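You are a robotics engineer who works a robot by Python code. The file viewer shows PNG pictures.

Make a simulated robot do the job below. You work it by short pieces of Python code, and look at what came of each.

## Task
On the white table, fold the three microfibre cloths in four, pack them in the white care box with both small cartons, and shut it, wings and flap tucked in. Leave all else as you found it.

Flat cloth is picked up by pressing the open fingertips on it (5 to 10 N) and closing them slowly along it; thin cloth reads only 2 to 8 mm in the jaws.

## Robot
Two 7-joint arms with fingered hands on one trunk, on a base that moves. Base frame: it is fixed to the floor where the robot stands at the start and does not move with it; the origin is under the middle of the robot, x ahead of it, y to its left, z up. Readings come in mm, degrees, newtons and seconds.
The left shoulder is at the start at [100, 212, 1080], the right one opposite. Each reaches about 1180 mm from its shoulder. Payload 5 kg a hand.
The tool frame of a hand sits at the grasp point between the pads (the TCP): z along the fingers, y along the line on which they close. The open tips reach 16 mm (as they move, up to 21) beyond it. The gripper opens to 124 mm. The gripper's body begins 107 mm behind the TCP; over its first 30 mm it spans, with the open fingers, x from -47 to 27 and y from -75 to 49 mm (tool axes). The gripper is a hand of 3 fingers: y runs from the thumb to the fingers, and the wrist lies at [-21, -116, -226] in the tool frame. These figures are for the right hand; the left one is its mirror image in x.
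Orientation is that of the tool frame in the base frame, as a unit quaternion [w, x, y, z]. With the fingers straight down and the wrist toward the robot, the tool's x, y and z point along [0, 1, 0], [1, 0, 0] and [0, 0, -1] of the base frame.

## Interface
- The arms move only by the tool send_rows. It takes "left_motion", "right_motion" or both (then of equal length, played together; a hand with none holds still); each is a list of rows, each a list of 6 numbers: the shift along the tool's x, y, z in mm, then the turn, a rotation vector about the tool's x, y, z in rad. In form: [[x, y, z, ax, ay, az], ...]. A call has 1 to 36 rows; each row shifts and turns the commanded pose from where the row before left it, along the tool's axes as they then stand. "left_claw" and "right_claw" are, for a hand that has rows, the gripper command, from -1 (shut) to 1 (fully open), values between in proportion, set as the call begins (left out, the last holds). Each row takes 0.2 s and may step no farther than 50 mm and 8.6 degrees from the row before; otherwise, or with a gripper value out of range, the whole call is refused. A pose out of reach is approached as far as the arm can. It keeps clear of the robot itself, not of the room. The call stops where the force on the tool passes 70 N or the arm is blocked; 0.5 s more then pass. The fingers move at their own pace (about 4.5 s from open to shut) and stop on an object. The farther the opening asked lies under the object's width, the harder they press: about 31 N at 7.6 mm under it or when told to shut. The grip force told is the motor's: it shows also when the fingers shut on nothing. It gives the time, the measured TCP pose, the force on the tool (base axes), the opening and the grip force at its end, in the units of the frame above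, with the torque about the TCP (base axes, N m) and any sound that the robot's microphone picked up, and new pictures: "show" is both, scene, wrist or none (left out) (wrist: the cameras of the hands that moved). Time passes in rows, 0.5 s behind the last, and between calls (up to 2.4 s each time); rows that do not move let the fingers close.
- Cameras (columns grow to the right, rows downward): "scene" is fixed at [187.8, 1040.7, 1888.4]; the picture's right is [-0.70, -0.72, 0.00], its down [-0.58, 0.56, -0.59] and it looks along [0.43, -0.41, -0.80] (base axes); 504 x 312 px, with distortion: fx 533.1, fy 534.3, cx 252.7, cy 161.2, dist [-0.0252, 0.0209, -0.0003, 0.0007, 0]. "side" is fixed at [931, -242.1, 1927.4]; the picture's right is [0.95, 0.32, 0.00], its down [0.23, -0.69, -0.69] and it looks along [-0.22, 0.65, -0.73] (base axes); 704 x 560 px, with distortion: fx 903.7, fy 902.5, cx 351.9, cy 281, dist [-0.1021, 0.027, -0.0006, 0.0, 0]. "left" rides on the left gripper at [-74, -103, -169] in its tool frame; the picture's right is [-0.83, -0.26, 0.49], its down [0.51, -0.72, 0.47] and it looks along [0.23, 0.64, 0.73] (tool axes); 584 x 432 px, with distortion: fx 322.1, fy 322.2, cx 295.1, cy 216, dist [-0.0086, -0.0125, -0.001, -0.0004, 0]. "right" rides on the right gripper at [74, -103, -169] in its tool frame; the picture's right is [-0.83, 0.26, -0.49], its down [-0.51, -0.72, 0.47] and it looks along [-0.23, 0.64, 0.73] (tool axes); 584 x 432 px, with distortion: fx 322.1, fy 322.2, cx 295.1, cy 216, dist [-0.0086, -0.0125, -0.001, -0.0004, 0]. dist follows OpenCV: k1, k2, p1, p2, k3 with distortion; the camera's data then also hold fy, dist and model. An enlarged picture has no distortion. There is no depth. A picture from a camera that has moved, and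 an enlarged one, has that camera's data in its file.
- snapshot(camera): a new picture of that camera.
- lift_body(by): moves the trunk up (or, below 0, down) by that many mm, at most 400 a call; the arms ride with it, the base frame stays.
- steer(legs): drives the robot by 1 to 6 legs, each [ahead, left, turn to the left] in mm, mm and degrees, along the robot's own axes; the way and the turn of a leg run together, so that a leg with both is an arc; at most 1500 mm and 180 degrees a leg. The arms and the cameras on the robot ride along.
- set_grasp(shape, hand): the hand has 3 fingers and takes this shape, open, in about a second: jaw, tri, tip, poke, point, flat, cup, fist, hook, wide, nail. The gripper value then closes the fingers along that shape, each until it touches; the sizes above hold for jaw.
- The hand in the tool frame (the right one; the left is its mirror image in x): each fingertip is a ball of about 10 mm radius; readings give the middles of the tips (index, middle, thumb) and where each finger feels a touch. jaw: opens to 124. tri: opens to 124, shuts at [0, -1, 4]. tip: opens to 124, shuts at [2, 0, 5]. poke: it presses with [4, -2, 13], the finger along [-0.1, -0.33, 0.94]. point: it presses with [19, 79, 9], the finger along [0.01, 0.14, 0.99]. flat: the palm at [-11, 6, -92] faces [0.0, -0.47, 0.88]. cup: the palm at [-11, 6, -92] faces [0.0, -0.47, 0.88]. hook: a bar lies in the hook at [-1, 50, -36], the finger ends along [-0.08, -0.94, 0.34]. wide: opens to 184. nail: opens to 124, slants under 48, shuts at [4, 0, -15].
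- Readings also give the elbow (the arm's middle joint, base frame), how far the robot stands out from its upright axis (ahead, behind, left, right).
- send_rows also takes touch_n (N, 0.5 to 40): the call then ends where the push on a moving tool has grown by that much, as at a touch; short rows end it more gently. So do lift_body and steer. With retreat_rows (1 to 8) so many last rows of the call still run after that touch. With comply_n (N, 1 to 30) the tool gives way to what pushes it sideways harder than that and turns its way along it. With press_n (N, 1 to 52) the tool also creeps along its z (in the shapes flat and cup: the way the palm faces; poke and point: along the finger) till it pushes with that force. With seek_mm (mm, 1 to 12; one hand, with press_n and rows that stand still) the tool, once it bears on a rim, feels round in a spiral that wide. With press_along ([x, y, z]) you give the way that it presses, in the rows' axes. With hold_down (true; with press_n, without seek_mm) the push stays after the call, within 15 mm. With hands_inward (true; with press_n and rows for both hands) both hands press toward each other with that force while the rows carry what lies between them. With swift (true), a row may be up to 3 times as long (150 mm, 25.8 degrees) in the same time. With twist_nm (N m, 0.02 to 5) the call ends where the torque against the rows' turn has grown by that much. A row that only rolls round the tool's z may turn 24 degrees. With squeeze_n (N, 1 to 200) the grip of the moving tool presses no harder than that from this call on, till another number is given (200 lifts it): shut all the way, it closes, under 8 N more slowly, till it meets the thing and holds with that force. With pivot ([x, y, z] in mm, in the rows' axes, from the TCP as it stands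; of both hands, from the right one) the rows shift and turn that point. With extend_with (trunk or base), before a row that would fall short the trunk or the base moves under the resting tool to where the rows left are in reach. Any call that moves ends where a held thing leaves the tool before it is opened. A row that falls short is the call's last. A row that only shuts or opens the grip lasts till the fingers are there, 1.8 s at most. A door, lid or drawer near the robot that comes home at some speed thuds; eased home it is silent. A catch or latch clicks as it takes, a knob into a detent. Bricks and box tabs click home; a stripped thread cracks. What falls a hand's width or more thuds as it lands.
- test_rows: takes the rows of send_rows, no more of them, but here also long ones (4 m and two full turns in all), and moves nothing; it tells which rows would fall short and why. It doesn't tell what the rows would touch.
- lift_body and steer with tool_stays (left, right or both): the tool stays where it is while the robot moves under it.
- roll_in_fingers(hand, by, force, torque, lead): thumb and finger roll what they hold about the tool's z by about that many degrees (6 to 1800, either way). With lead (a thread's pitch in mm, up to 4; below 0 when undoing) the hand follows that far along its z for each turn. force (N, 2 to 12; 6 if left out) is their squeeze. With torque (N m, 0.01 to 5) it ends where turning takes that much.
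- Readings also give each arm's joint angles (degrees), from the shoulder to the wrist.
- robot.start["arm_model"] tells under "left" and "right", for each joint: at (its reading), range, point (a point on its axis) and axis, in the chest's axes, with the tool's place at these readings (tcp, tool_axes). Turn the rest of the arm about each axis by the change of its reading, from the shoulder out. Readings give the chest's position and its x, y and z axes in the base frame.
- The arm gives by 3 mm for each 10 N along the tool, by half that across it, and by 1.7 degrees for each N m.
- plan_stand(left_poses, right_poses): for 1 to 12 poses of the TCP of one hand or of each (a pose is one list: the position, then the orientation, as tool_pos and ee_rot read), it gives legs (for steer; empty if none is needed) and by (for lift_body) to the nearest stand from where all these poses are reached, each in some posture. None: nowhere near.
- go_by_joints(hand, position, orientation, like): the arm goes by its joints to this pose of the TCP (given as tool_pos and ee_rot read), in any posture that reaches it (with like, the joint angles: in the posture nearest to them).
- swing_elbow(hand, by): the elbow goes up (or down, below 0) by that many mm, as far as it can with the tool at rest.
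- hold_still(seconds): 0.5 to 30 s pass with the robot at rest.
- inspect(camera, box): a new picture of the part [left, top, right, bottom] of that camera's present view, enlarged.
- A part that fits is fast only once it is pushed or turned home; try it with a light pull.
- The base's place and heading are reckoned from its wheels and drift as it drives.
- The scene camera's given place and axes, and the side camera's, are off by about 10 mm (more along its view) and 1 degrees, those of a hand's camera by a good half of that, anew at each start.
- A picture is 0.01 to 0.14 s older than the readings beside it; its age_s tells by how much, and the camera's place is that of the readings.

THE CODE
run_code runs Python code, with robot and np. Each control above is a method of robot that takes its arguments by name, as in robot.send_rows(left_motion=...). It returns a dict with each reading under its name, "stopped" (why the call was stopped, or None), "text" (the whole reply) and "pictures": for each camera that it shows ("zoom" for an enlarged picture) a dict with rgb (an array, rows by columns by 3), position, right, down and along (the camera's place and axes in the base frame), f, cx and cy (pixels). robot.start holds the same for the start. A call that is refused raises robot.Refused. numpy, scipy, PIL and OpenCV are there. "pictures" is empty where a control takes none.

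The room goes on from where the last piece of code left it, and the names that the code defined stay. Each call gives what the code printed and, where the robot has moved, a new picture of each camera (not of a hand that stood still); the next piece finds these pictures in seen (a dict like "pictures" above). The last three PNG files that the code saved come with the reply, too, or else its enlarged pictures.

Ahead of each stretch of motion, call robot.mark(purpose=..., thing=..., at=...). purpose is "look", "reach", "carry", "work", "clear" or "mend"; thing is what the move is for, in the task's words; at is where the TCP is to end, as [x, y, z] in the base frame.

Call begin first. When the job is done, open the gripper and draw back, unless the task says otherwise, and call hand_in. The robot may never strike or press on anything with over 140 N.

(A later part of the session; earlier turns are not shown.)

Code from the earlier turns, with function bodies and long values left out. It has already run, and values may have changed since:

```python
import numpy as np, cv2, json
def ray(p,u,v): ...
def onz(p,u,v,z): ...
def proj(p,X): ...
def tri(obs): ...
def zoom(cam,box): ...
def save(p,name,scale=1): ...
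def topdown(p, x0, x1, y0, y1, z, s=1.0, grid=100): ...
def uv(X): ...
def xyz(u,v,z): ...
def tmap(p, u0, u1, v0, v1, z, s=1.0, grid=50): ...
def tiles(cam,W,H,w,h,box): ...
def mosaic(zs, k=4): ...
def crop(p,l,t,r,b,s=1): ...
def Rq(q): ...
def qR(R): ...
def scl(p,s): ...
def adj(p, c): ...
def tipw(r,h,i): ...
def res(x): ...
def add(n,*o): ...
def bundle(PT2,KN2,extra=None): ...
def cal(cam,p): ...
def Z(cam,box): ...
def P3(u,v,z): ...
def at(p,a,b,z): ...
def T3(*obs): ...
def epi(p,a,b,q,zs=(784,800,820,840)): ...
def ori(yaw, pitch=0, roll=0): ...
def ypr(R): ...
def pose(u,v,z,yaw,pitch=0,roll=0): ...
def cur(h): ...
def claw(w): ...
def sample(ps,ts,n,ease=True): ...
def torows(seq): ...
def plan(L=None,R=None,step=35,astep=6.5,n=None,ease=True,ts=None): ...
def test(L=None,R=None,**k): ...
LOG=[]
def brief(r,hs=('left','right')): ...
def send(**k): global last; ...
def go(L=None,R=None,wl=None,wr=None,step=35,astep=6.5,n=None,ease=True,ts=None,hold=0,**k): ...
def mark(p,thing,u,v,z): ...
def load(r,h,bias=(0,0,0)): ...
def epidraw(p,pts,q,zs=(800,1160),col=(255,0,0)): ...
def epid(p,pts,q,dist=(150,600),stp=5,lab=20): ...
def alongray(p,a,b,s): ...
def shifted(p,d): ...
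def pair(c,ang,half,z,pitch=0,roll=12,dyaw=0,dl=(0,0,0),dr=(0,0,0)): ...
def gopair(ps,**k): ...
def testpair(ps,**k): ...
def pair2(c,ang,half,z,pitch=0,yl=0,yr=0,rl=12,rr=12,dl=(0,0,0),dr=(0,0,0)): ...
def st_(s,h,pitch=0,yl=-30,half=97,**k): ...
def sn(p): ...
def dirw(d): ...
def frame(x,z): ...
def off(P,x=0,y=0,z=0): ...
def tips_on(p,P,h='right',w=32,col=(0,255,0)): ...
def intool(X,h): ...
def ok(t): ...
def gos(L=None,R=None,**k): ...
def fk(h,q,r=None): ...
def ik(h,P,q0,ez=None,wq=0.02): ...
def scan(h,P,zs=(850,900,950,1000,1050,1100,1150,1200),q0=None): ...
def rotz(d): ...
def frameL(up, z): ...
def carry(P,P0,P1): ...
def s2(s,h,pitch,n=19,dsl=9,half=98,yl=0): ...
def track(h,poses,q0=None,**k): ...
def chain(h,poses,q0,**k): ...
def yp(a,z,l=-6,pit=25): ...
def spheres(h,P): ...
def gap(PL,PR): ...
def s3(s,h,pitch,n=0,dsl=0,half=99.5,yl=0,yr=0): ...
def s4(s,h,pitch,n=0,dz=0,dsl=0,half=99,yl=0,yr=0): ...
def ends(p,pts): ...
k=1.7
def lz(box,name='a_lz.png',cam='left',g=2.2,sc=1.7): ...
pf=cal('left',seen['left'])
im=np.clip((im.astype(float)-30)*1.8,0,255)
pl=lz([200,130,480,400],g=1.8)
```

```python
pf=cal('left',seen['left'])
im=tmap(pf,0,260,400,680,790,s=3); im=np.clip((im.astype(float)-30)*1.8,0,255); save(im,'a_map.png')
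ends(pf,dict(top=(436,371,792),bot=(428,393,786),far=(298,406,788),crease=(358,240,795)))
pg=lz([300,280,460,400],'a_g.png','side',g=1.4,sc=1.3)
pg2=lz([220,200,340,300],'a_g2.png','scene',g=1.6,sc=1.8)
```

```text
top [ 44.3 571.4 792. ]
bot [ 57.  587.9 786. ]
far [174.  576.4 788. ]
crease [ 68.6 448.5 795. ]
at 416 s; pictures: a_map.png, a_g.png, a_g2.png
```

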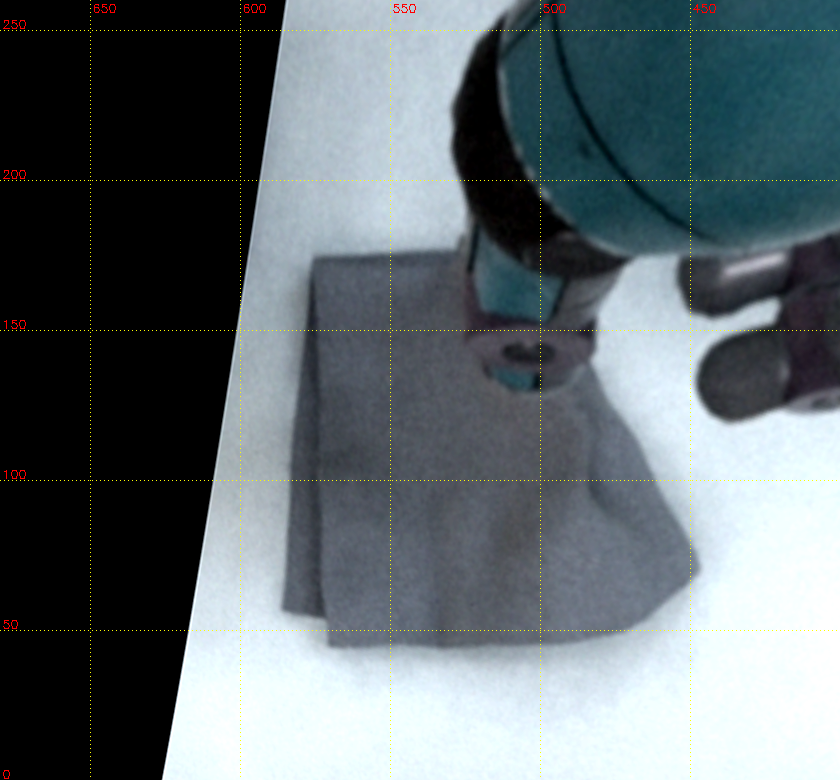

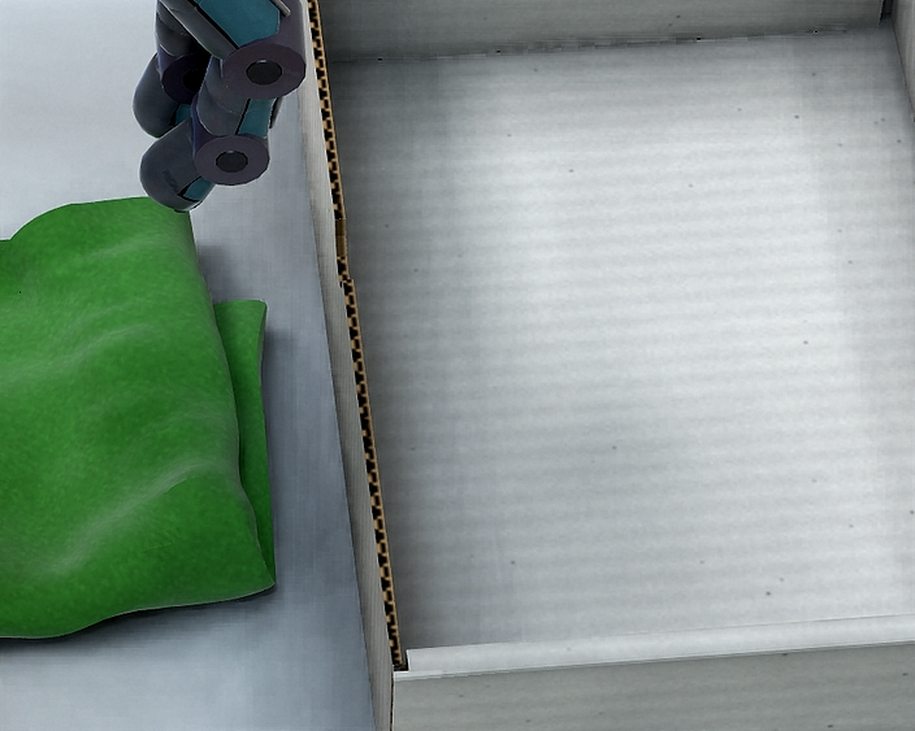

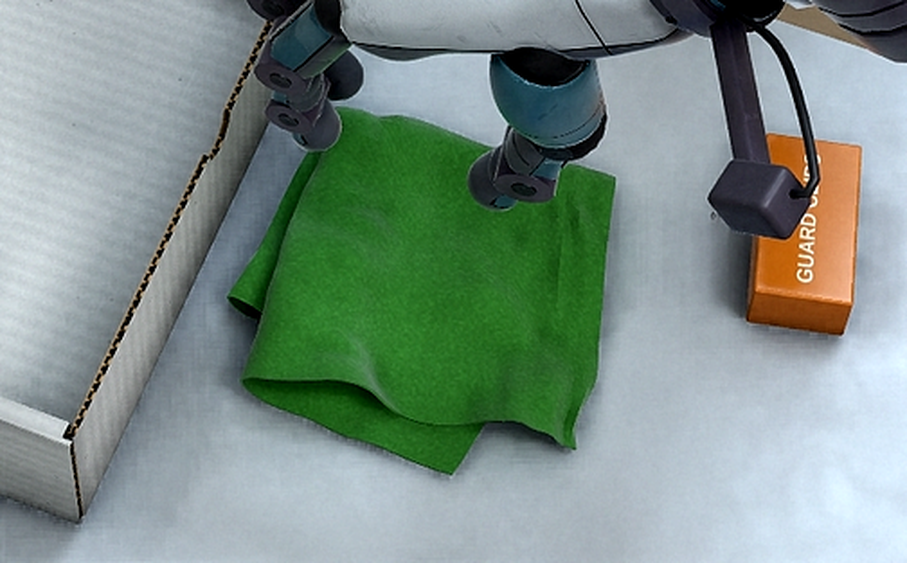

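```python
print(len(LOG))
for i,r in enumerate(LOG):
    if r['t']>205:
        print(i,r['t'],'L',uv(r['left_tool_pos']).round(0),np.round(ypr(Rq(r['left_ee_rot']))),r['left_gripper_width'],'| R',uv(r['right_tool_pos']).round(0),np.round(ypr(Rq(r['right_ee_rot']))),r['right_gripper_width'])
```

```text
130
60 207.6 L [ 347.  471. 1136.] [-60.   0.  -0.] 0.0 | R [270. 449. 980.] [-49. -11.  64.] 33.3
61 210.6 L [ 347.  471. 1136.] [-60.   0.  -0.] 0.0 | R [270. 450. 980.] [-49. -11.  64.] 0.0
62 214.9 L [ 340.  525. 1031.] [-35.   0. -20.] 0.0 | R [ 370.  400. 1133.] [18.  0. 25.] 0.0
63 217.4 L [ 343.  510. 1017.] [-33.  -0. -22.] 40.6 | R [ 371.  399. 1135.] [18.  0. 25.] 0.0
64 221.0 L [315. 611. 975.] [  5.   0. -58.] 40.6 | R [ 371.  399. 1135.] [18.  0. 25.] 0.0
65 227.1 L [356. 527. 980.] [ 47.   3. -71.] 33.3 | R [ 372.  420. 1134.] [-30.   0.  25.] 0.0
66 229.0 L [408. 486. 958.] [ 47.   3. -71.] 26.1 | R [ 372.  420. 1134.] [-30.   0.  25.] 0.0
67 231.4 L [411. 484. 956.] [ 47.   3. -71.] 0.0 | R [ 372.  420. 1134.] [-30.   0.  25.] 0.0
68 236.4 L [ 349.  608. 1057.] [ 18.  -0. -12.] 0.0 | R [ 410.  423. 1057.] [18.  0. 12.] 0.0
69 240.3 L [517. 663. 919.] [ 18.  -0. -12.] 0.0 | R [576. 478. 917.] [18. -0. 12.] 0.0
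70 242.5 L [418. 631. 872.] [ 18.  20. -12.] 0.0 | R [478. 446. 873.] [18. 20. 12.] 0.0
71 246.1 L [528. 686. 892.] [ 18.   5. -12.] 0.0 | R [579. 498. 892.] [18.  5. 12.] 0.0
72 248.9 L [436. 658. 858.] [ 18.  25. -12.] 0.0 | R [488. 468. 858.] [18. 25. 12.] 0.0
73 250.9 L [408. 651. 810.] [ 18.  35. -12.] 0.0 | R [470. 463. 810.] [18. 35. 12.] 0.0
74 252.3 L [407. 651. 818.] [ 18.  35. -12.] 25.5 | R [468. 463. 818.] [18. 35. 12.] 24.4
75 254.5 L [345. 640. 859.] [ 18.  28. -12.] 25.2 | R [411. 435. 859.] [18. 28. 12.] 24.4
76 258.9 L [457. 579. 844.] [-72.  -1.  -1.] 63.5 | R [230. 300. 934.] [10.  0.  5.] 55.4
77 260.3 L [455. 583. 803.] [-72.  -1.   0.] 63.5 | R [230. 300. 934.] [10.  0.  5.] 55.4
78 262.5 L [455. 583. 793.] [-72.  -0.   0.] 65.8 | R [229. 299. 935.] [10.  0.  5.] 55.4
79 268.2 L [456. 583. 794.] [-72.  -1.   1.] 0.0 | R [229. 299. 935.] [10.  0.  5.] 55.4
80 273.5 L [239. 786. 910.] [-90.  -0.  -0.] 0.0 | R [230. 300. 934.] [10.  0.  5.] 55.4
81 276.3 L [237. 748. 886.] [-90. -38.   0.] 0.0 | R [230. 300. 934.] [10.  0.  5.] 55.4
82 279.5 L [239. 632. 811.] [-90. -34.  -0.] 0.0 | R [230. 300. 934.] [10.  0.  5.] 55.4
83 280.7 L [238. 632. 814.] [-90. -34.  -0.] 29.0 | R [230. 300. 934.] [10.  0.  5.] 55.4
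84 283.0 L [250. 586. 901.] [-85. -20.   0.] 29.3 | R [230. 300. 934.] [10.  0.  5.] 55.4
85 286.6 L [109. 515. 895.] [-33.  27.  -0.] 30.2 | R [230. 300. 934.] [10.  0.  5.] 55.4
86 288.7 L [ 96. 483. 810.] [-42.  25.   0.] 30.2 | R [230. 300. 934.] [10.  0.  5.] 55.4
87 290.0 L [110. 465. 807.] [-42.  25.   0.] 30.2 | R [230. 300. 934.] [10.  0.  5.] 55.4
88 293.1 L [110. 465. 807.] [-42.  25.   0.] 0.0 | R [230. 300. 934.] [10.  0.  5.] 55.4
89 294.8 L [114. 467. 868.] [-40.  22.  -0.] 0.0 | R [230. 300. 934.] [10.  0.  5.] 55.4
90 296.2 L [110. 458. 848.] [-40.  22.  -0.] 29.3 | R [230. 300. 934.] [10.  0.  5.] 55.4
91 299.2 L [ 92. 415. 805.] [-71.   5.  -0.] 41.5 | R [230. 300. 934.] [10.  0.  5.] 55.4
92 301.4 L [ 94. 411. 800.] [-71.   5.  -0.] 0.0 | R [230. 300. 934.] [10.  0.  5.] 55.4
93 303.4 L [ 94. 412. 850.] [-71.   4.   0.] 0.0 | R [230. 300. 934.] [10.  0.  5.] 55.4
94 309.0 L [ 346.  492. 1136.] [-22.  -0.  -0.] 0.0 | R [ 300.  230. 1000.] [-5. -0. 56.] 30.7
95 315.7 L [ 345.  490. 1137.] [38. -0. -0.] 0.0 | R [372. 414. 988.] [-8.  6. 83.] 30.7
96 317.6 L [ 345.  490. 1137.] [38. -0. -0.] 0.0 | R [385. 484. 986.] [-8.  6. 83.] 30.7
97 320.7 L [ 345.  490. 1137.] [38. -0. -0.] 0.0 | R [386. 487. 984.] [-8.  6. 83.] 0.0
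98 324.3 L [ 405.  520. 1036.] [ 35.   0. -40.] 0.0 | R [ 372.  420. 1135.] [-28.  -0.  25.] 0.0
99 327.3 L [ 402.  514. 1028.] [ 36.  -0. -42.] 30.2 | R [ 372.  420. 1135.] [-28.  -0.  25.] 0.0
100 330.8 L [350. 565. 990.] [ 42.   2. -68.] 30.2 | R [ 372.  420. 1135.] [-28.  -0.  25.] 0.0
101 333.5 L [ 330.  506. 1014.] [ 74.   3. -64.] 29.6 | R [ 372.  420. 1135.] [-28.  -0.  25.] 0.0
102 335.2 L [382. 496. 987.] [ 74.   3. -64.] 27.3 | R [ 372.  420. 1135.] [-28.  -0.  25.] 0.0
103 339.2 L [381. 496. 987.] [ 74.   3. -64.] 0.0 | R [ 372.  420. 1135.] [-28.  -0.  25.] 0.0
104 344.2 L [ 350.  611. 1054.] [ 18.  -0. -12.] 0.0 | R [ 411.  421. 1055.] [18.  0. 12.] 0.0
105 351.4 L [532. 671. 897.] [ 18.   4. -12.] 0.0 | R [595. 479. 896.] [18.  4. 12.] 0.0
106 353.7 L [437. 641. 868.] [ 18.  22. -12.] 0.0 | R [498. 448. 868.] [18. 22. 12.] 0.0
107 357.7 L [ 298.  579. 1050.] [ 18.  -0. -12.] 0.0 | R [ 361.  389. 1050.] [18.  0. 12.] 0.0
108 362.5 L [427. 630. 990.] [ 18.  -0. -12.] 0.0 | R [488. 442. 981.] [18. -0. 12.] 0.0
109 365.6 L [537. 672. 897.] [ 18.   4. -12.] 0.0 | R [599. 483. 890.] [18.  4. 12.] 0.0
110 367.9 L [446. 641. 867.] [ 18.  22. -12.] 0.0 | R [508. 454. 861.] [18. 22. 12.] 0.0
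111 370.2 L [416. 639. 810.] [ 18.  35. -12.] 0.0 | R [471. 448. 810.] [18. 35. 12.] 0.0
112 371.5 L [414. 638. 818.] [ 18.  35. -12.] 25.2 | R [470. 447. 818.] [19. 35. 11.] 26.4
113 373.4 L [367. 632. 864.] [ 18.  27. -12.] 24.9 | R [429. 425. 864.] [18. 27. 12.] 26.4
114 377.5 L [463. 569. 850.] [-72.  -1.  -0.] 64.7 | R [256. 269. 945.] [ 5.  5. 10.] 63.2
115 379.1 L [465. 563. 803.] [-73.  -1.  -0.] 64.7 | R [255. 270. 945.] [ 5.  5. 10.] 63.2
116 380.7 L [465. 563. 793.] [-73.  -0.   0.] 65.5 | R [255. 269. 946.] [ 5.  5. 10.] 63.2
117 386.8 L [466. 563. 793.] [-73.  -1.   0.] 0.0 | R [255. 269. 946.] [ 5.  5. 10.] 63.2
118 389.9 L [461. 566. 919.] [-73.   0.   0.] 0.0 | R [256. 269. 945.] [ 5.  5. 10.] 63.2
119 394.9 L [115. 640. 944.] [-90.  -9.   0.] 0.0 | R [330. 185. 904.] [0. 8. 0.] 50.2
120 398.3 L [107. 535. 885.] [-90. -40.  -0.] 0.0 | R [330. 185. 904.] [0. 8. 0.] 50.2
121 400.9 L [105. 453. 826.] [-90. -40.   0.] 0.0 | R [330. 185. 904.] [0. 8. 0.] 50.2
122 402.6 L [105. 491. 816.] [-90. -41.  -0.] 0.0 | R [330. 185. 904.] [0. 8. 0.] 50.2
123 404.8 L [106. 482. 867.] [-90. -52.   0.] 0.0 | R [330. 185. 904.] [0. 8. 0.] 50.2
124 407.1 L [106. 545. 889.] [-90. -52.  -1.] 0.0 | R [330. 185. 904.] [0. 8. 0.] 50.2
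125 409.2 L [106. 556. 850.] [-89. -47.   0.] 0.0 | R [330. 185. 904.] [0. 8. 0.] 50.2
126 411.5 L [107. 500. 825.] [-89. -39.   0.] 0.0 | R [330. 185. 904.] [0. 8. 0.] 50.2
127 412.4 L [106. 486. 816.] [-89. -36.  -0.] 0.0 | R [330. 185. 904.] [0. 8. 0.] 50.2
128 414.7 L [106. 485. 821.] [-90. -36.  -0.] 25.8 | R [330. 185. 904.] [0. 8. 0.] 50.2
129 416.3 L [104. 476. 905.] [-80. -22.  -0.] 25.8 | R [330. 185. 904.] [0. 8. 0.] 50.2
at 416 s; pictures: none, as the robot has not moved
```

```python
pr=lz([90,240,330,432],'a_r.png','right',g=1.5,sc=1.6)
kk=1.8
print(pg2['rgb'].shape,pg['rgb'].shape)
for nm,(a,b) in dict(L4=(573,447),L3=(452,473),cr=(244,382),arch=(345,381),arch0=(410,420),bot=(228,297),far=(615,177)).items():
    print(nm,[tuple(int(x) for x in np.round(at(pg2,a/kk,b/kk,z))) for z in (785,795,805,815)])
```

```text
(313, 504, 3) (563, 704, 3)
L4 [(244, 224, 785), (243, 229, 795), (242, 234, 805), (241, 238, 815)]
L3 [(284, 253, 785), (283, 257, 795), (282, 261, 805), (281, 266, 815)]
cr [(375, 247, 785), (373, 251, 795), (371, 256, 805), (369, 260, 815)]
arch [(337, 231, 785), (336, 236, 795), (334, 241, 805), (333, 245, 815)]
arch0 [(307, 238, 785), (306, 242, 795), (305, 247, 805), (303, 251, 815)]
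bot [(395, 214, 785), (393, 219, 795), (391, 224, 805), (389, 229, 815)]
far [(266, 102, 785), (265, 108, 795), (264, 114, 805), (263, 119, 815)]
at 416 s; pictures: a_r.png
```

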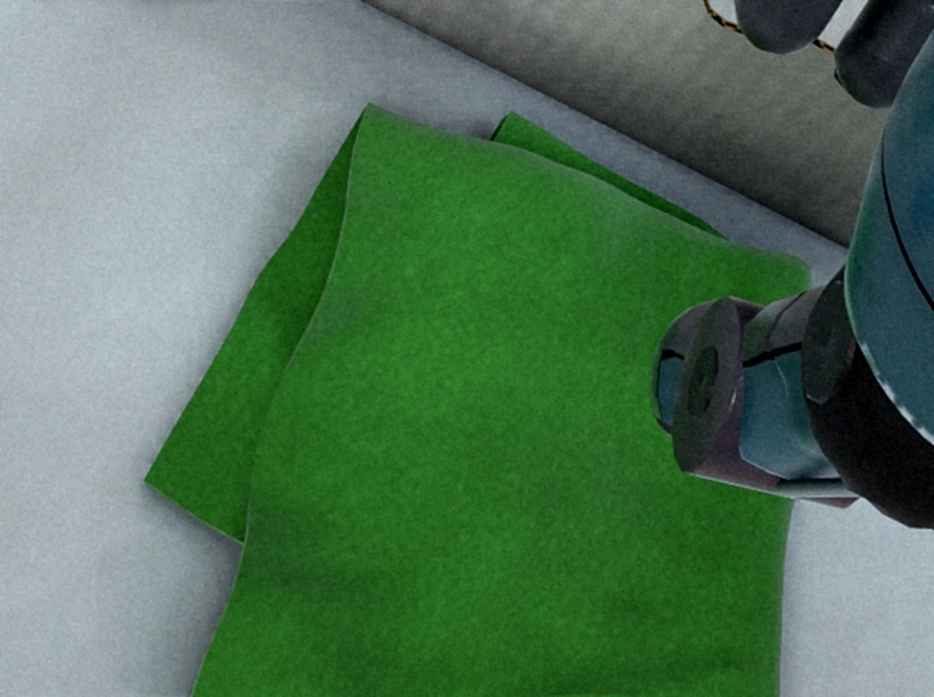

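```python
print('cr',T3((pr,368/1.6,104/1.6),(pg2,244/kk,382/kk)))
print('L3',T3((pr,146/1.6,482/1.6),(pg2,452/kk,473/kk)))
print('bot',T3((pr,511/1.6,113/1.6),(pg2,228/kk,297/kk)))
im=epid(pr,[(349/1.6,200/1.6),(325/1.6,290/1.6),(290/1.6,360/1.6),(255/1.6,470/1.6)],pg2,dist=(250,400),stp=2,lab=20); save(im,'a_e.png',1.8)
for a,b in [(349,200),(325,290),(290,360),(255,470)]:
    print([ (s,tuple(int(x) for x in alongray(pr,a/1.6,b/1.6,s))) for s in (300,320,340,360)])
```

```text
cr (array([372.3, 251.8, 794. ]), [1.0, 1.0])
L3 (array([282.2, 253.8, 785.9]), [2.0, 2.0])
bot (array([394.1, 216.4, 786.2]), [1.5, 1.5])
[(300, (348, 245, 789)), (320, (357, 244, 772)), (340, (367, 243, 754)), (360, (376, 242, 736))]
[(300, (330, 240, 781)), (320, (338, 239, 763)), (340, (346, 237, 744)), (360, (354, 236, 726))]
[(300, (315, 239, 775)), (320, (322, 238, 756)), (340, (329, 237, 737)), (360, (336, 236, 719))]
[(300, (294, 235, 768)), (320, (299, 233, 749)), (340, (305, 232, 730)), (360, (311, 230, 710))]
at 416 s; pictures: a_e.png
```

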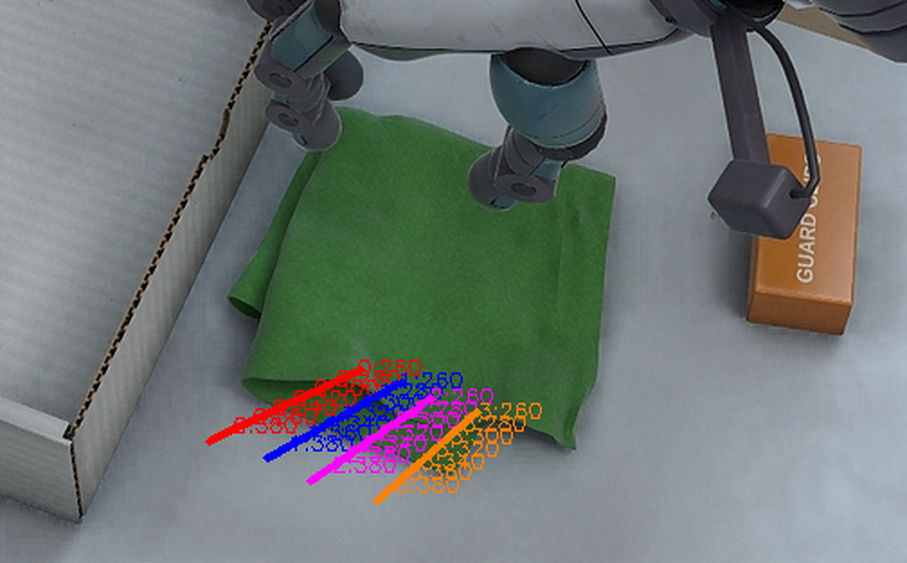

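```python
mark('mend','green cloth',334,233,803)
r=gos(L=[pose(170,540,950,-50,-10,-15),pose(300,625,980,5,0,-55)],R=[pose(333,222,860,0,8,0),pose(334,233,803,0,8,0)],wl=30,wr=48,step=28,hold=1)
pr=lz([150,200,400,432],'a_r.png','right',g=1.5,sc=1.6)
pg2=lz([220,200,340,300],'a_g2.png','scene',g=1.6,sc=1.8)
```

```text
22 rows: every row is in reach
left fingertips at the last pose, as now bent (base frame): [[390.0, 989.0, 985.0], [383.0, 1002.0, 966.0], [346.0, 972.0, 978.0]]
right fingertips at the last pose, as now bent (base frame): [[583.0, 664.0, 803.0], [594.0, 642.0, 803.0], [523.0, 629.0, 794.0]]
t 421.2 stopped None
left uvz [300.1 624.1 980.5] ypr [  5.    0.3 -54.9] F [0.1, -1.7, -0.5] w 28.7 g 0.1 elb [-265.  724. 1136.] q [81, 78, -56, 84, 142, -52, -7]
right uvz [333.8 232.7 803.4] ypr [0.1 7.8 0.3] F [0.1, -0.6, 0.3] w 48.4 g 0.1 elb [ 242. -228. 1048.] q [100, 22, -93, 111, 25, -96, 100]
  > left joints allow a turn about the tool's z of: [90.0, -150.0]
  > right joints allow a turn about the tool's z of: [70.0, -90.0]
at 421 s; pictures: scene, right, left, side, a_r.png, a_g2.png
```

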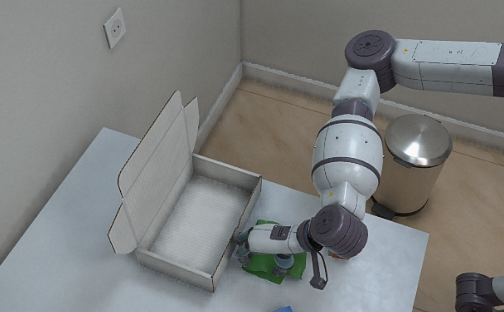

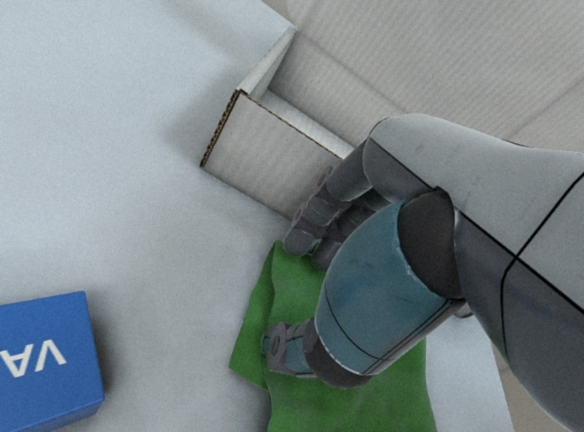

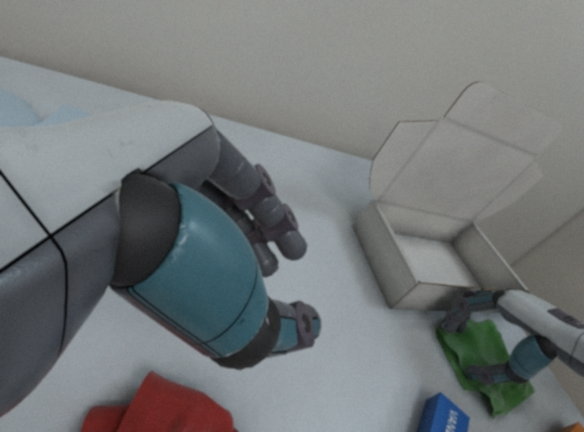

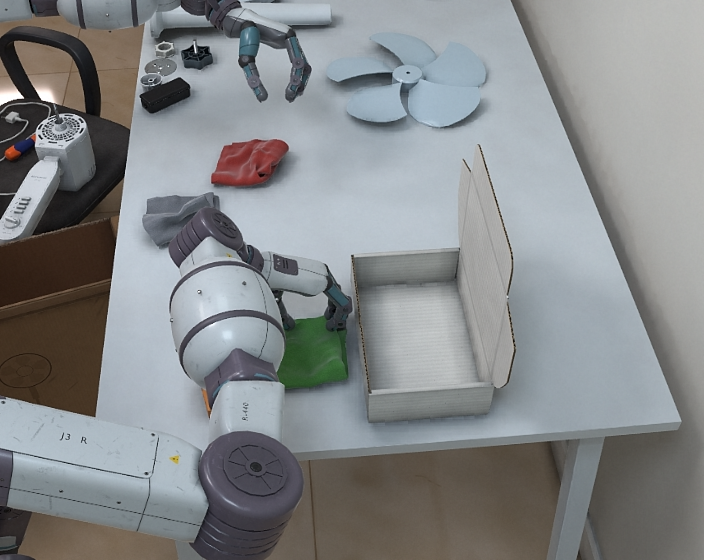

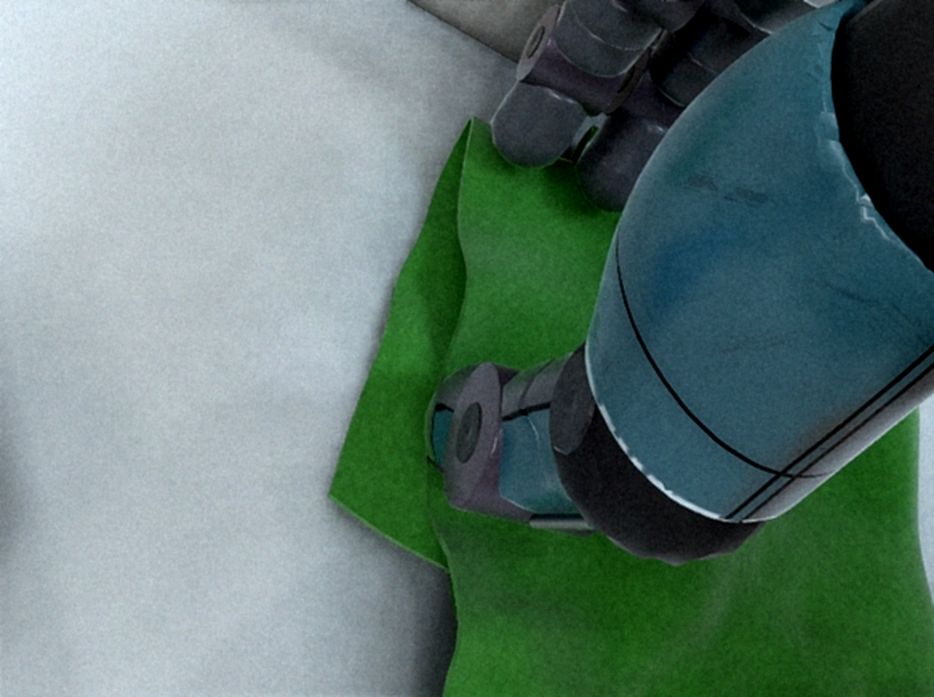

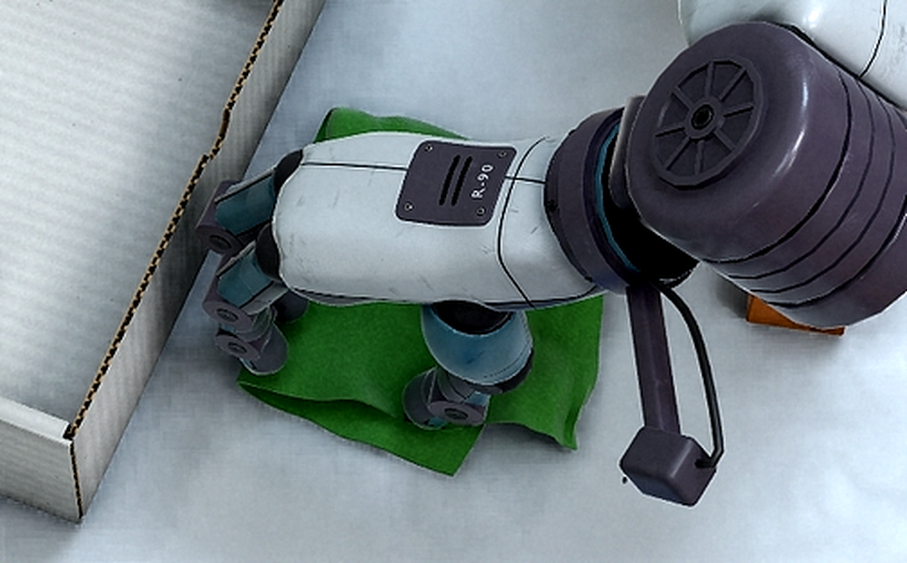

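```python
r=go(R=[pose(334,230,800.5,0,5,0)],wr=0,n=3,hold=9)
print(r['right_fingertips'],r['right_gripper_width'])
pr=lz([150,200,400,432],'a_r.png','right',g=1.5,sc=1.6)
pg2=lz([220,200,340,300],'a_g2.png','scene',g=1.6,sc=1.8)
```

```text
t 423.9 stopped None
right uvz [334.  229.8 800.4] ypr [-0.   5.4 -0.5] F [0.0, -0.4, 0.4] w 0.0 g 30.9 elb [ 242. -229. 1047.] q [100, 22, -92, 110, 28, -95, 99]
  > left_mean force: [0.26, -1.56, -0.36]
  > right_mean force: [-0.05, -0.48, 0.04]
  > right joints allow a turn about the tool's z of: [70.0, -260.0]
[[8.4, 7.1, 6.2], [-18.7, -0.1, 4.1], [-0.1, -9.6, 5.7]] 0.0
at 424 s; pictures: scene, right, side, a_r.png, a_g2.png
```

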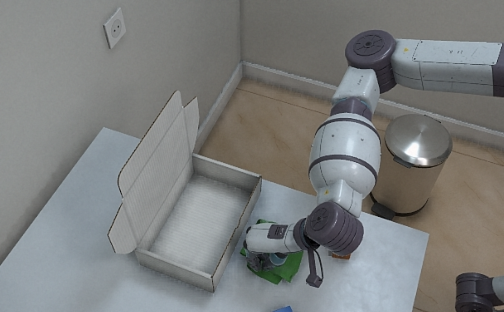

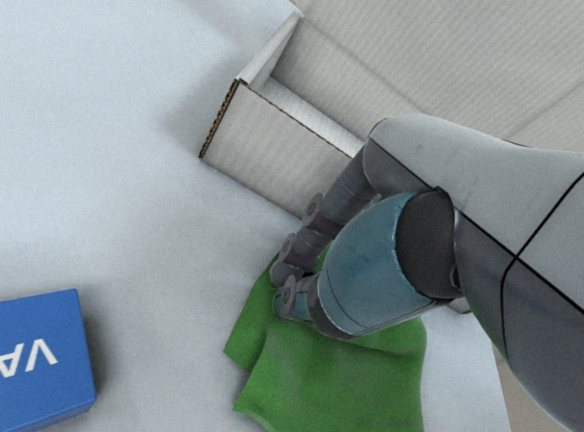

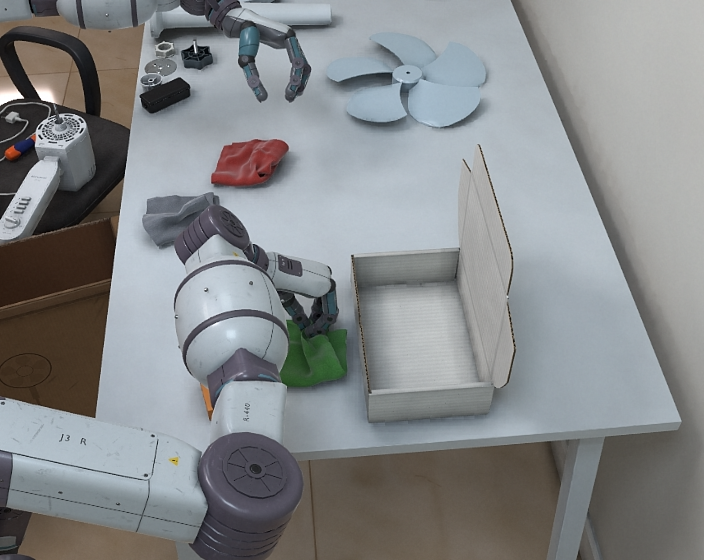

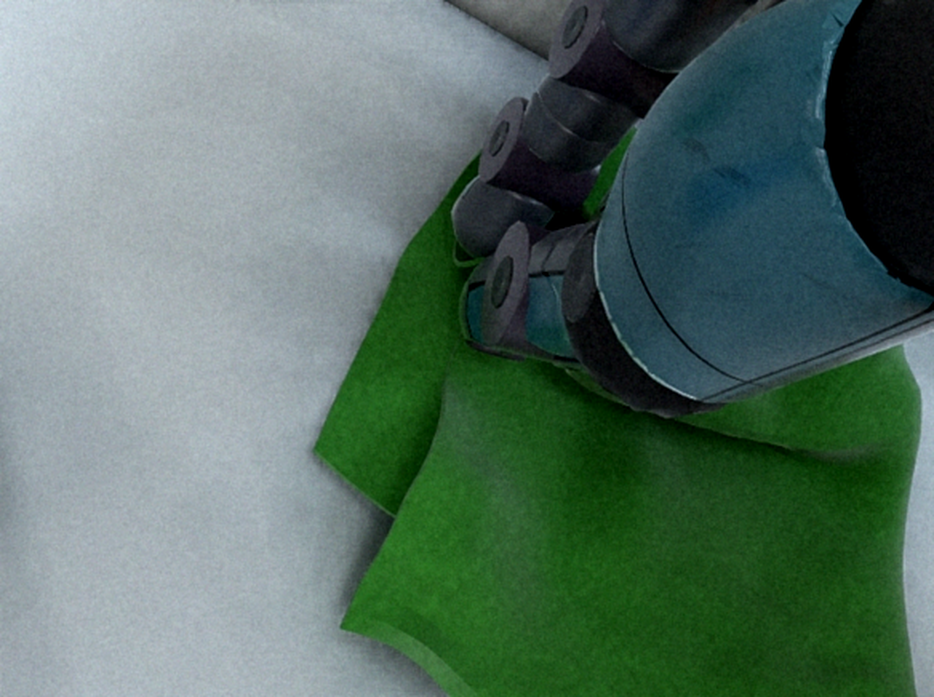

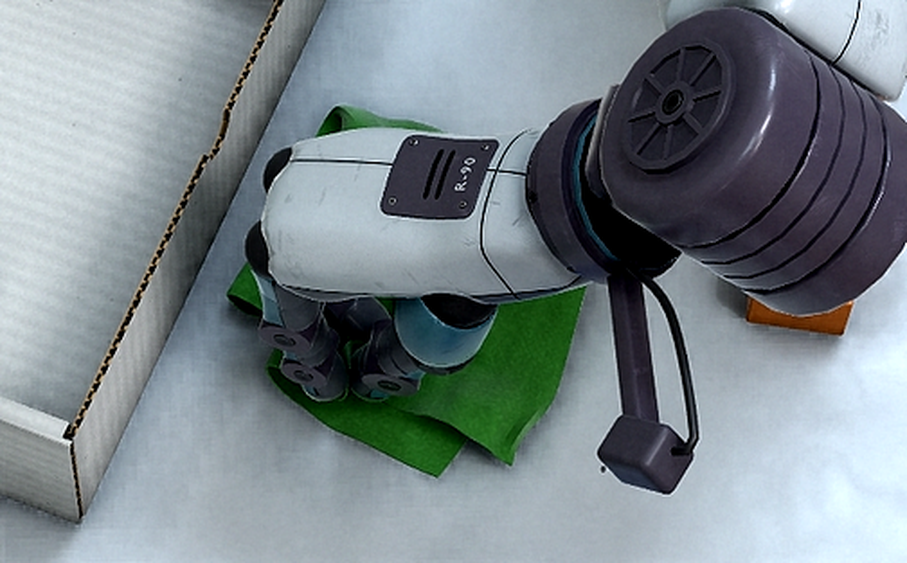

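```python
mark('mend','green cloth',365,420,1135)
r=gos(R=[pose(325,228,920,0,3,0),pose(322,245,1090,0,0,8),pose(340,330,1140,-5,0,15),pose(365,420,1138,-10,0,20)],step=28,hold=4)
print(r['right_fingertips'],r['right_gripper_width'])
pL=cal('left',robot.snapshot(camera='left')['pictures']['left']); save(pL,'a_l.png',1.5)
```

```text
23 rows: every row is in reach
right fingertips at the last pose, as now bent (base frame): [[513.0, 839.0, 1136.0], [512.0, 812.0, 1129.0], [500.0, 827.0, 1134.0]]
t 429.7 stopped None
right uvz [ 366.2  418.6 1138.5] ypr [-10.2  -0.4  20.3] F [0.3, -0.6, 0.0] w 0.0 g 31.1 elb [ 265.  -86. 1233.] q [122, 6, -76, 92, 52, -97, 108]
  > left_mean force: [0.27, -1.22, -0.5]
  > right_mean force: [0.34, -0.52, 0.05]
  > right joints allow a turn about the tool's z of: [80.0, -250.0]
[[9.8, 6.6, 6.0], [-17.1, 0.1, 3.0], [1.4, -8.7, 3.5]] 0.0
at 430 s; pictures: scene, right, side, a_l.png
```

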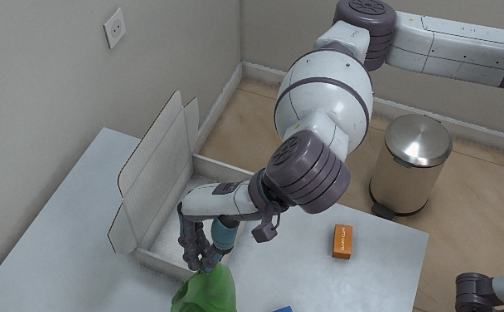

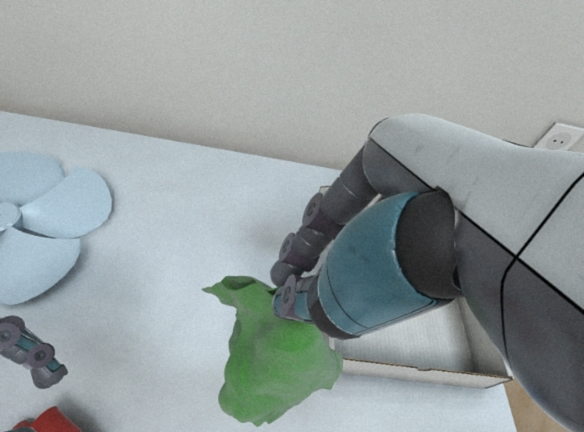

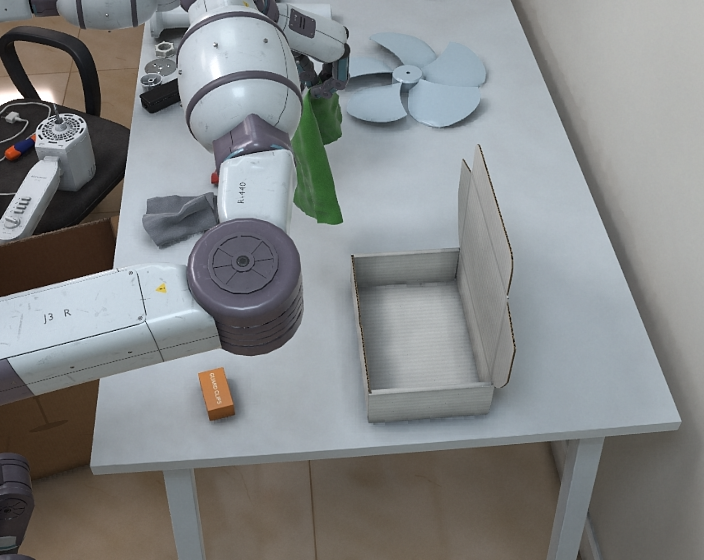

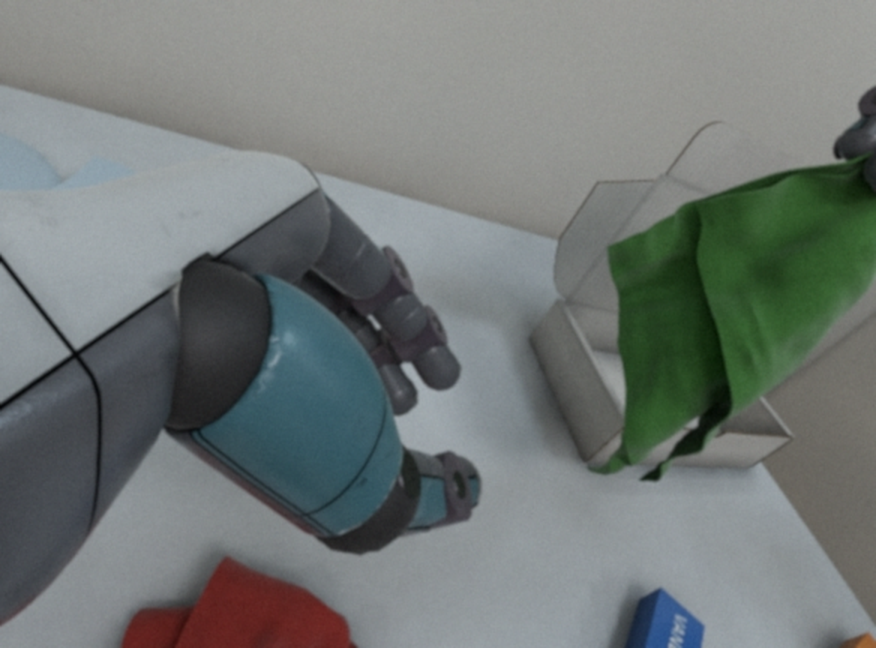

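```python
qL=lz([380,80,584,330],'a_l.png','left',g=1.7,sc=1.7)
qR=lz([185,240,345,400],'a_r.png','right',g=1.4,sc=1.7)
qS=lz([150,240,260,312],'a_s.png','scene',g=1.4,sc=1.8)
```

```text
at 432 s; pictures: a_l.png, a_r.png, a_s.png
```

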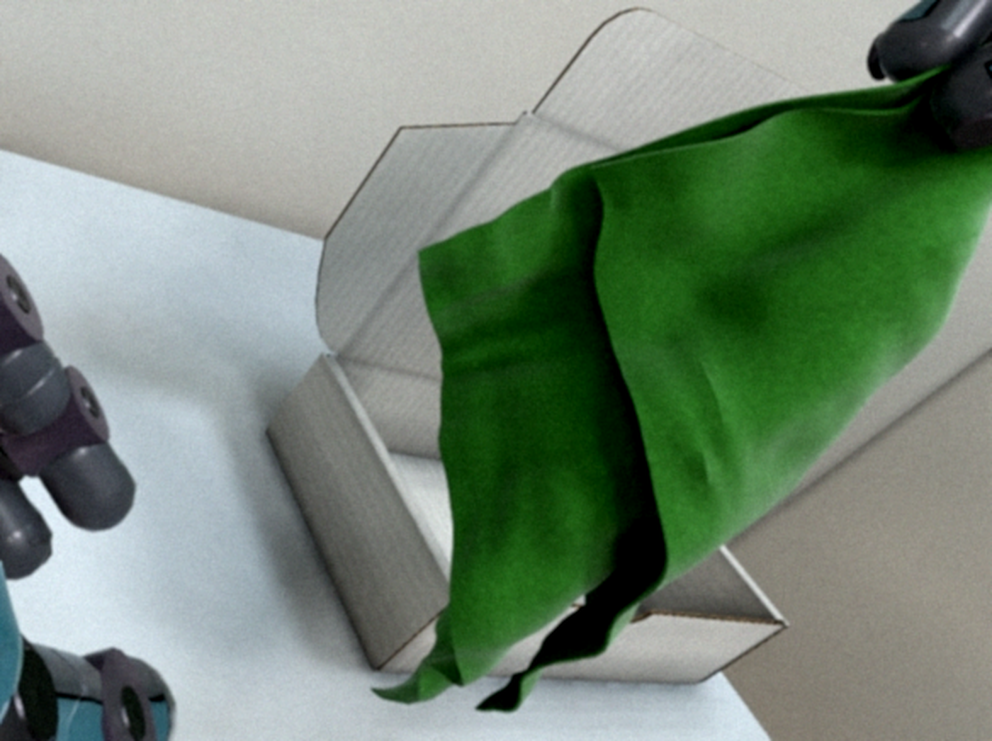

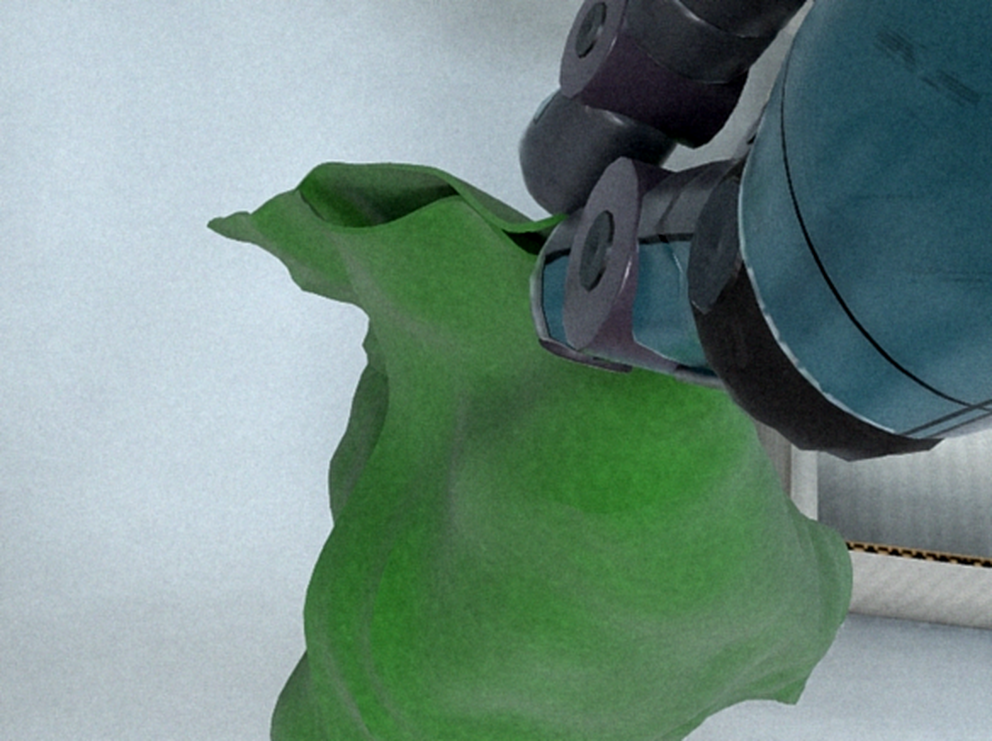

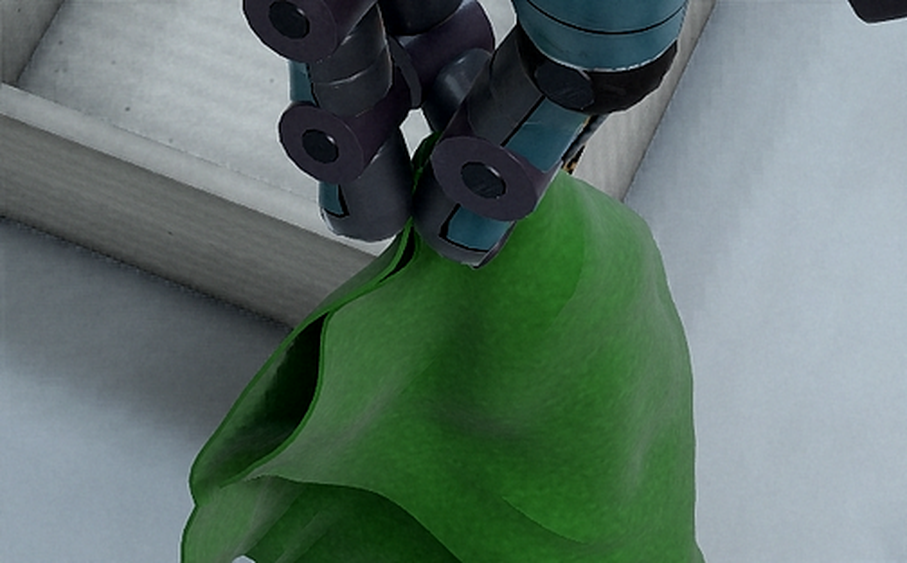

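```python
k=1.7
print('b',T3((qL,419/k,251/k),(qR,207/k,225/k)))
print('a',T3((qL,590/k,168/k),(qR,302/k,192/k),(qS,240/1.8,478/1.8)))
pts=[(485,224),(550,188),(430,305),(442,352),(440,440)]
im=epid(qL,[(a/k,b/k) for a,b in pts],qR,dist=(280,440),stp=4,lab=40); save(im,'a_e.png',1.7)
for a,b in pts: print([ (s,tuple(int(x) for x in alongray(qL,a/k,b/k,s))) for s in (320,340,360,380,400)])
```

```text
b (array([ 409.6,  499.5, 1025.1]), [3.7, 3.7])
a (array([ 395.9,  473.8, 1072.5]), [6.6, 2.5, 5.9])
[(320, (407, 490, 1043)), (340, (421, 476, 1038)), (360, (434, 463, 1032)), (380, (448, 449, 1026)), (400, (461, 435, 1021))]
[(320, (405, 481, 1061)), (340, (418, 466, 1057)), (360, (431, 452, 1052)), (380, (445, 438, 1048)), (400, (458, 424, 1043))]
[(320, (399, 495, 1015)), (340, (412, 482, 1008)), (360, (425, 468, 1001)), (380, (438, 455, 993)), (400, (451, 442, 986))]
[(320, (388, 489, 1007)), (340, (400, 476, 999)), (360, (412, 462, 991)), (380, (424, 448, 983)), (400, (437, 435, 975))]
[(320, (368, 485, 987)), (340, (379, 471, 977)), (360, (390, 457, 968)), (380, (401, 443, 959)), (400, (412, 429, 950))]
at 432 s; pictures: a_e.png
```

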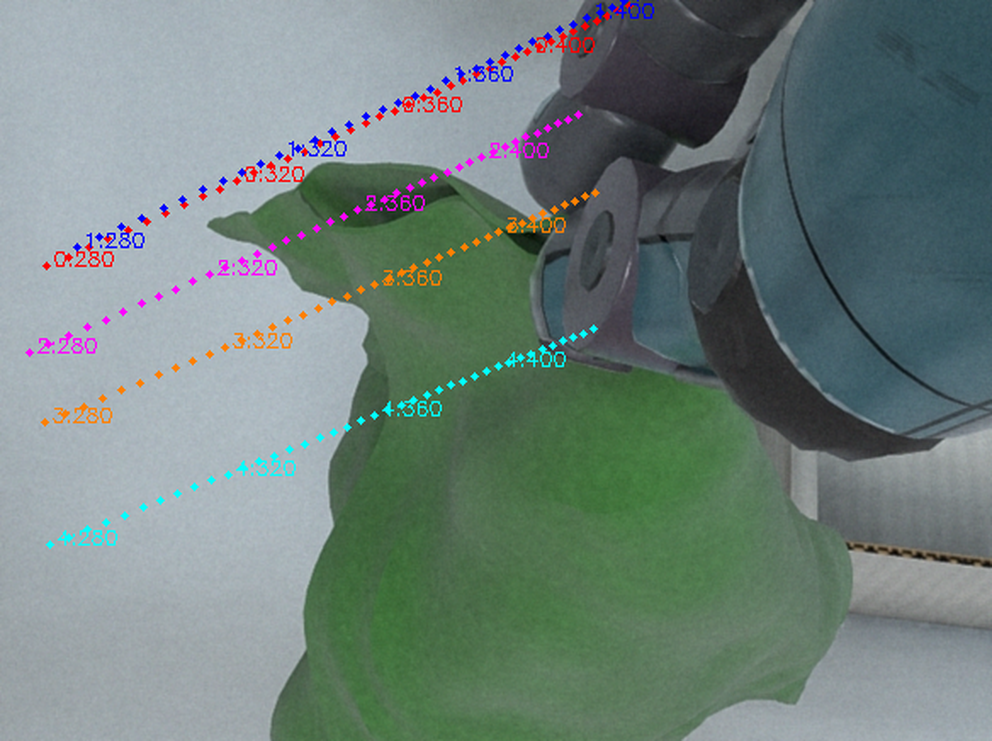

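```python
ss=np.arange(280,360,1.); Xs=np.array([alongray(qL,419/k,251/k,s) for s in ss]); i=np.argmin(np.linalg.norm(Xs-[409.6,499.5,1025.1],axis=1)); cb=Xs[i]; print(cb)
Rg=frameL((-0.07,-0.51,0.86),(-0.10,-0.75,-0.62))
G=off((xyz(*cb),Rg),-21,0,15); print(uv(G[0]),ypr(Rg),gap(G,cur('right')))
PG=off(G,0,0,-55)
mark('mend','green cloth',*uv(G[0]))
r=gos(L=[PG],wl=28,step=28,hold=2)
qL=lz([230,190,430,380],'a_l.png','left',g=1.7,sc=1.7)
qR=lz([60,220,345,420],'a_r.png','right',g=1.4,sc=1.7)
```

```text
[ 412.4  501.4 1026.6]
[ 409.2  478.  1036.9] [ -7.7   0.1 -59.1] 72.67198417870813
9 rows: every row is in reach
left fingertips at the last pose, as now bent (base frame): [[537.0, 941.0, 1071.0], [534.0, 953.0, 1050.0], [487.0, 932.0, 1064.0]]
t 433.8 stopped None
left uvz [ 415.6  525.4 1065.8] ypr [ -8.   -0.1 -59.4] F [0.3, -1.0, -0.5] w 27.5 g 0.1 elb [-108.  685. 1116.] q [98, 59, -59, 71, 135, -66, 1]
  > left_mean force: [0.39, -0.97, -0.26]
  > right_mean force: [0.49, -0.36, 0.14]
  > left joints allow a turn about the tool's z of: [70.0, -120.0]
at 434 s; pictures: scene, left, side, a_l.png, a_r.png
```

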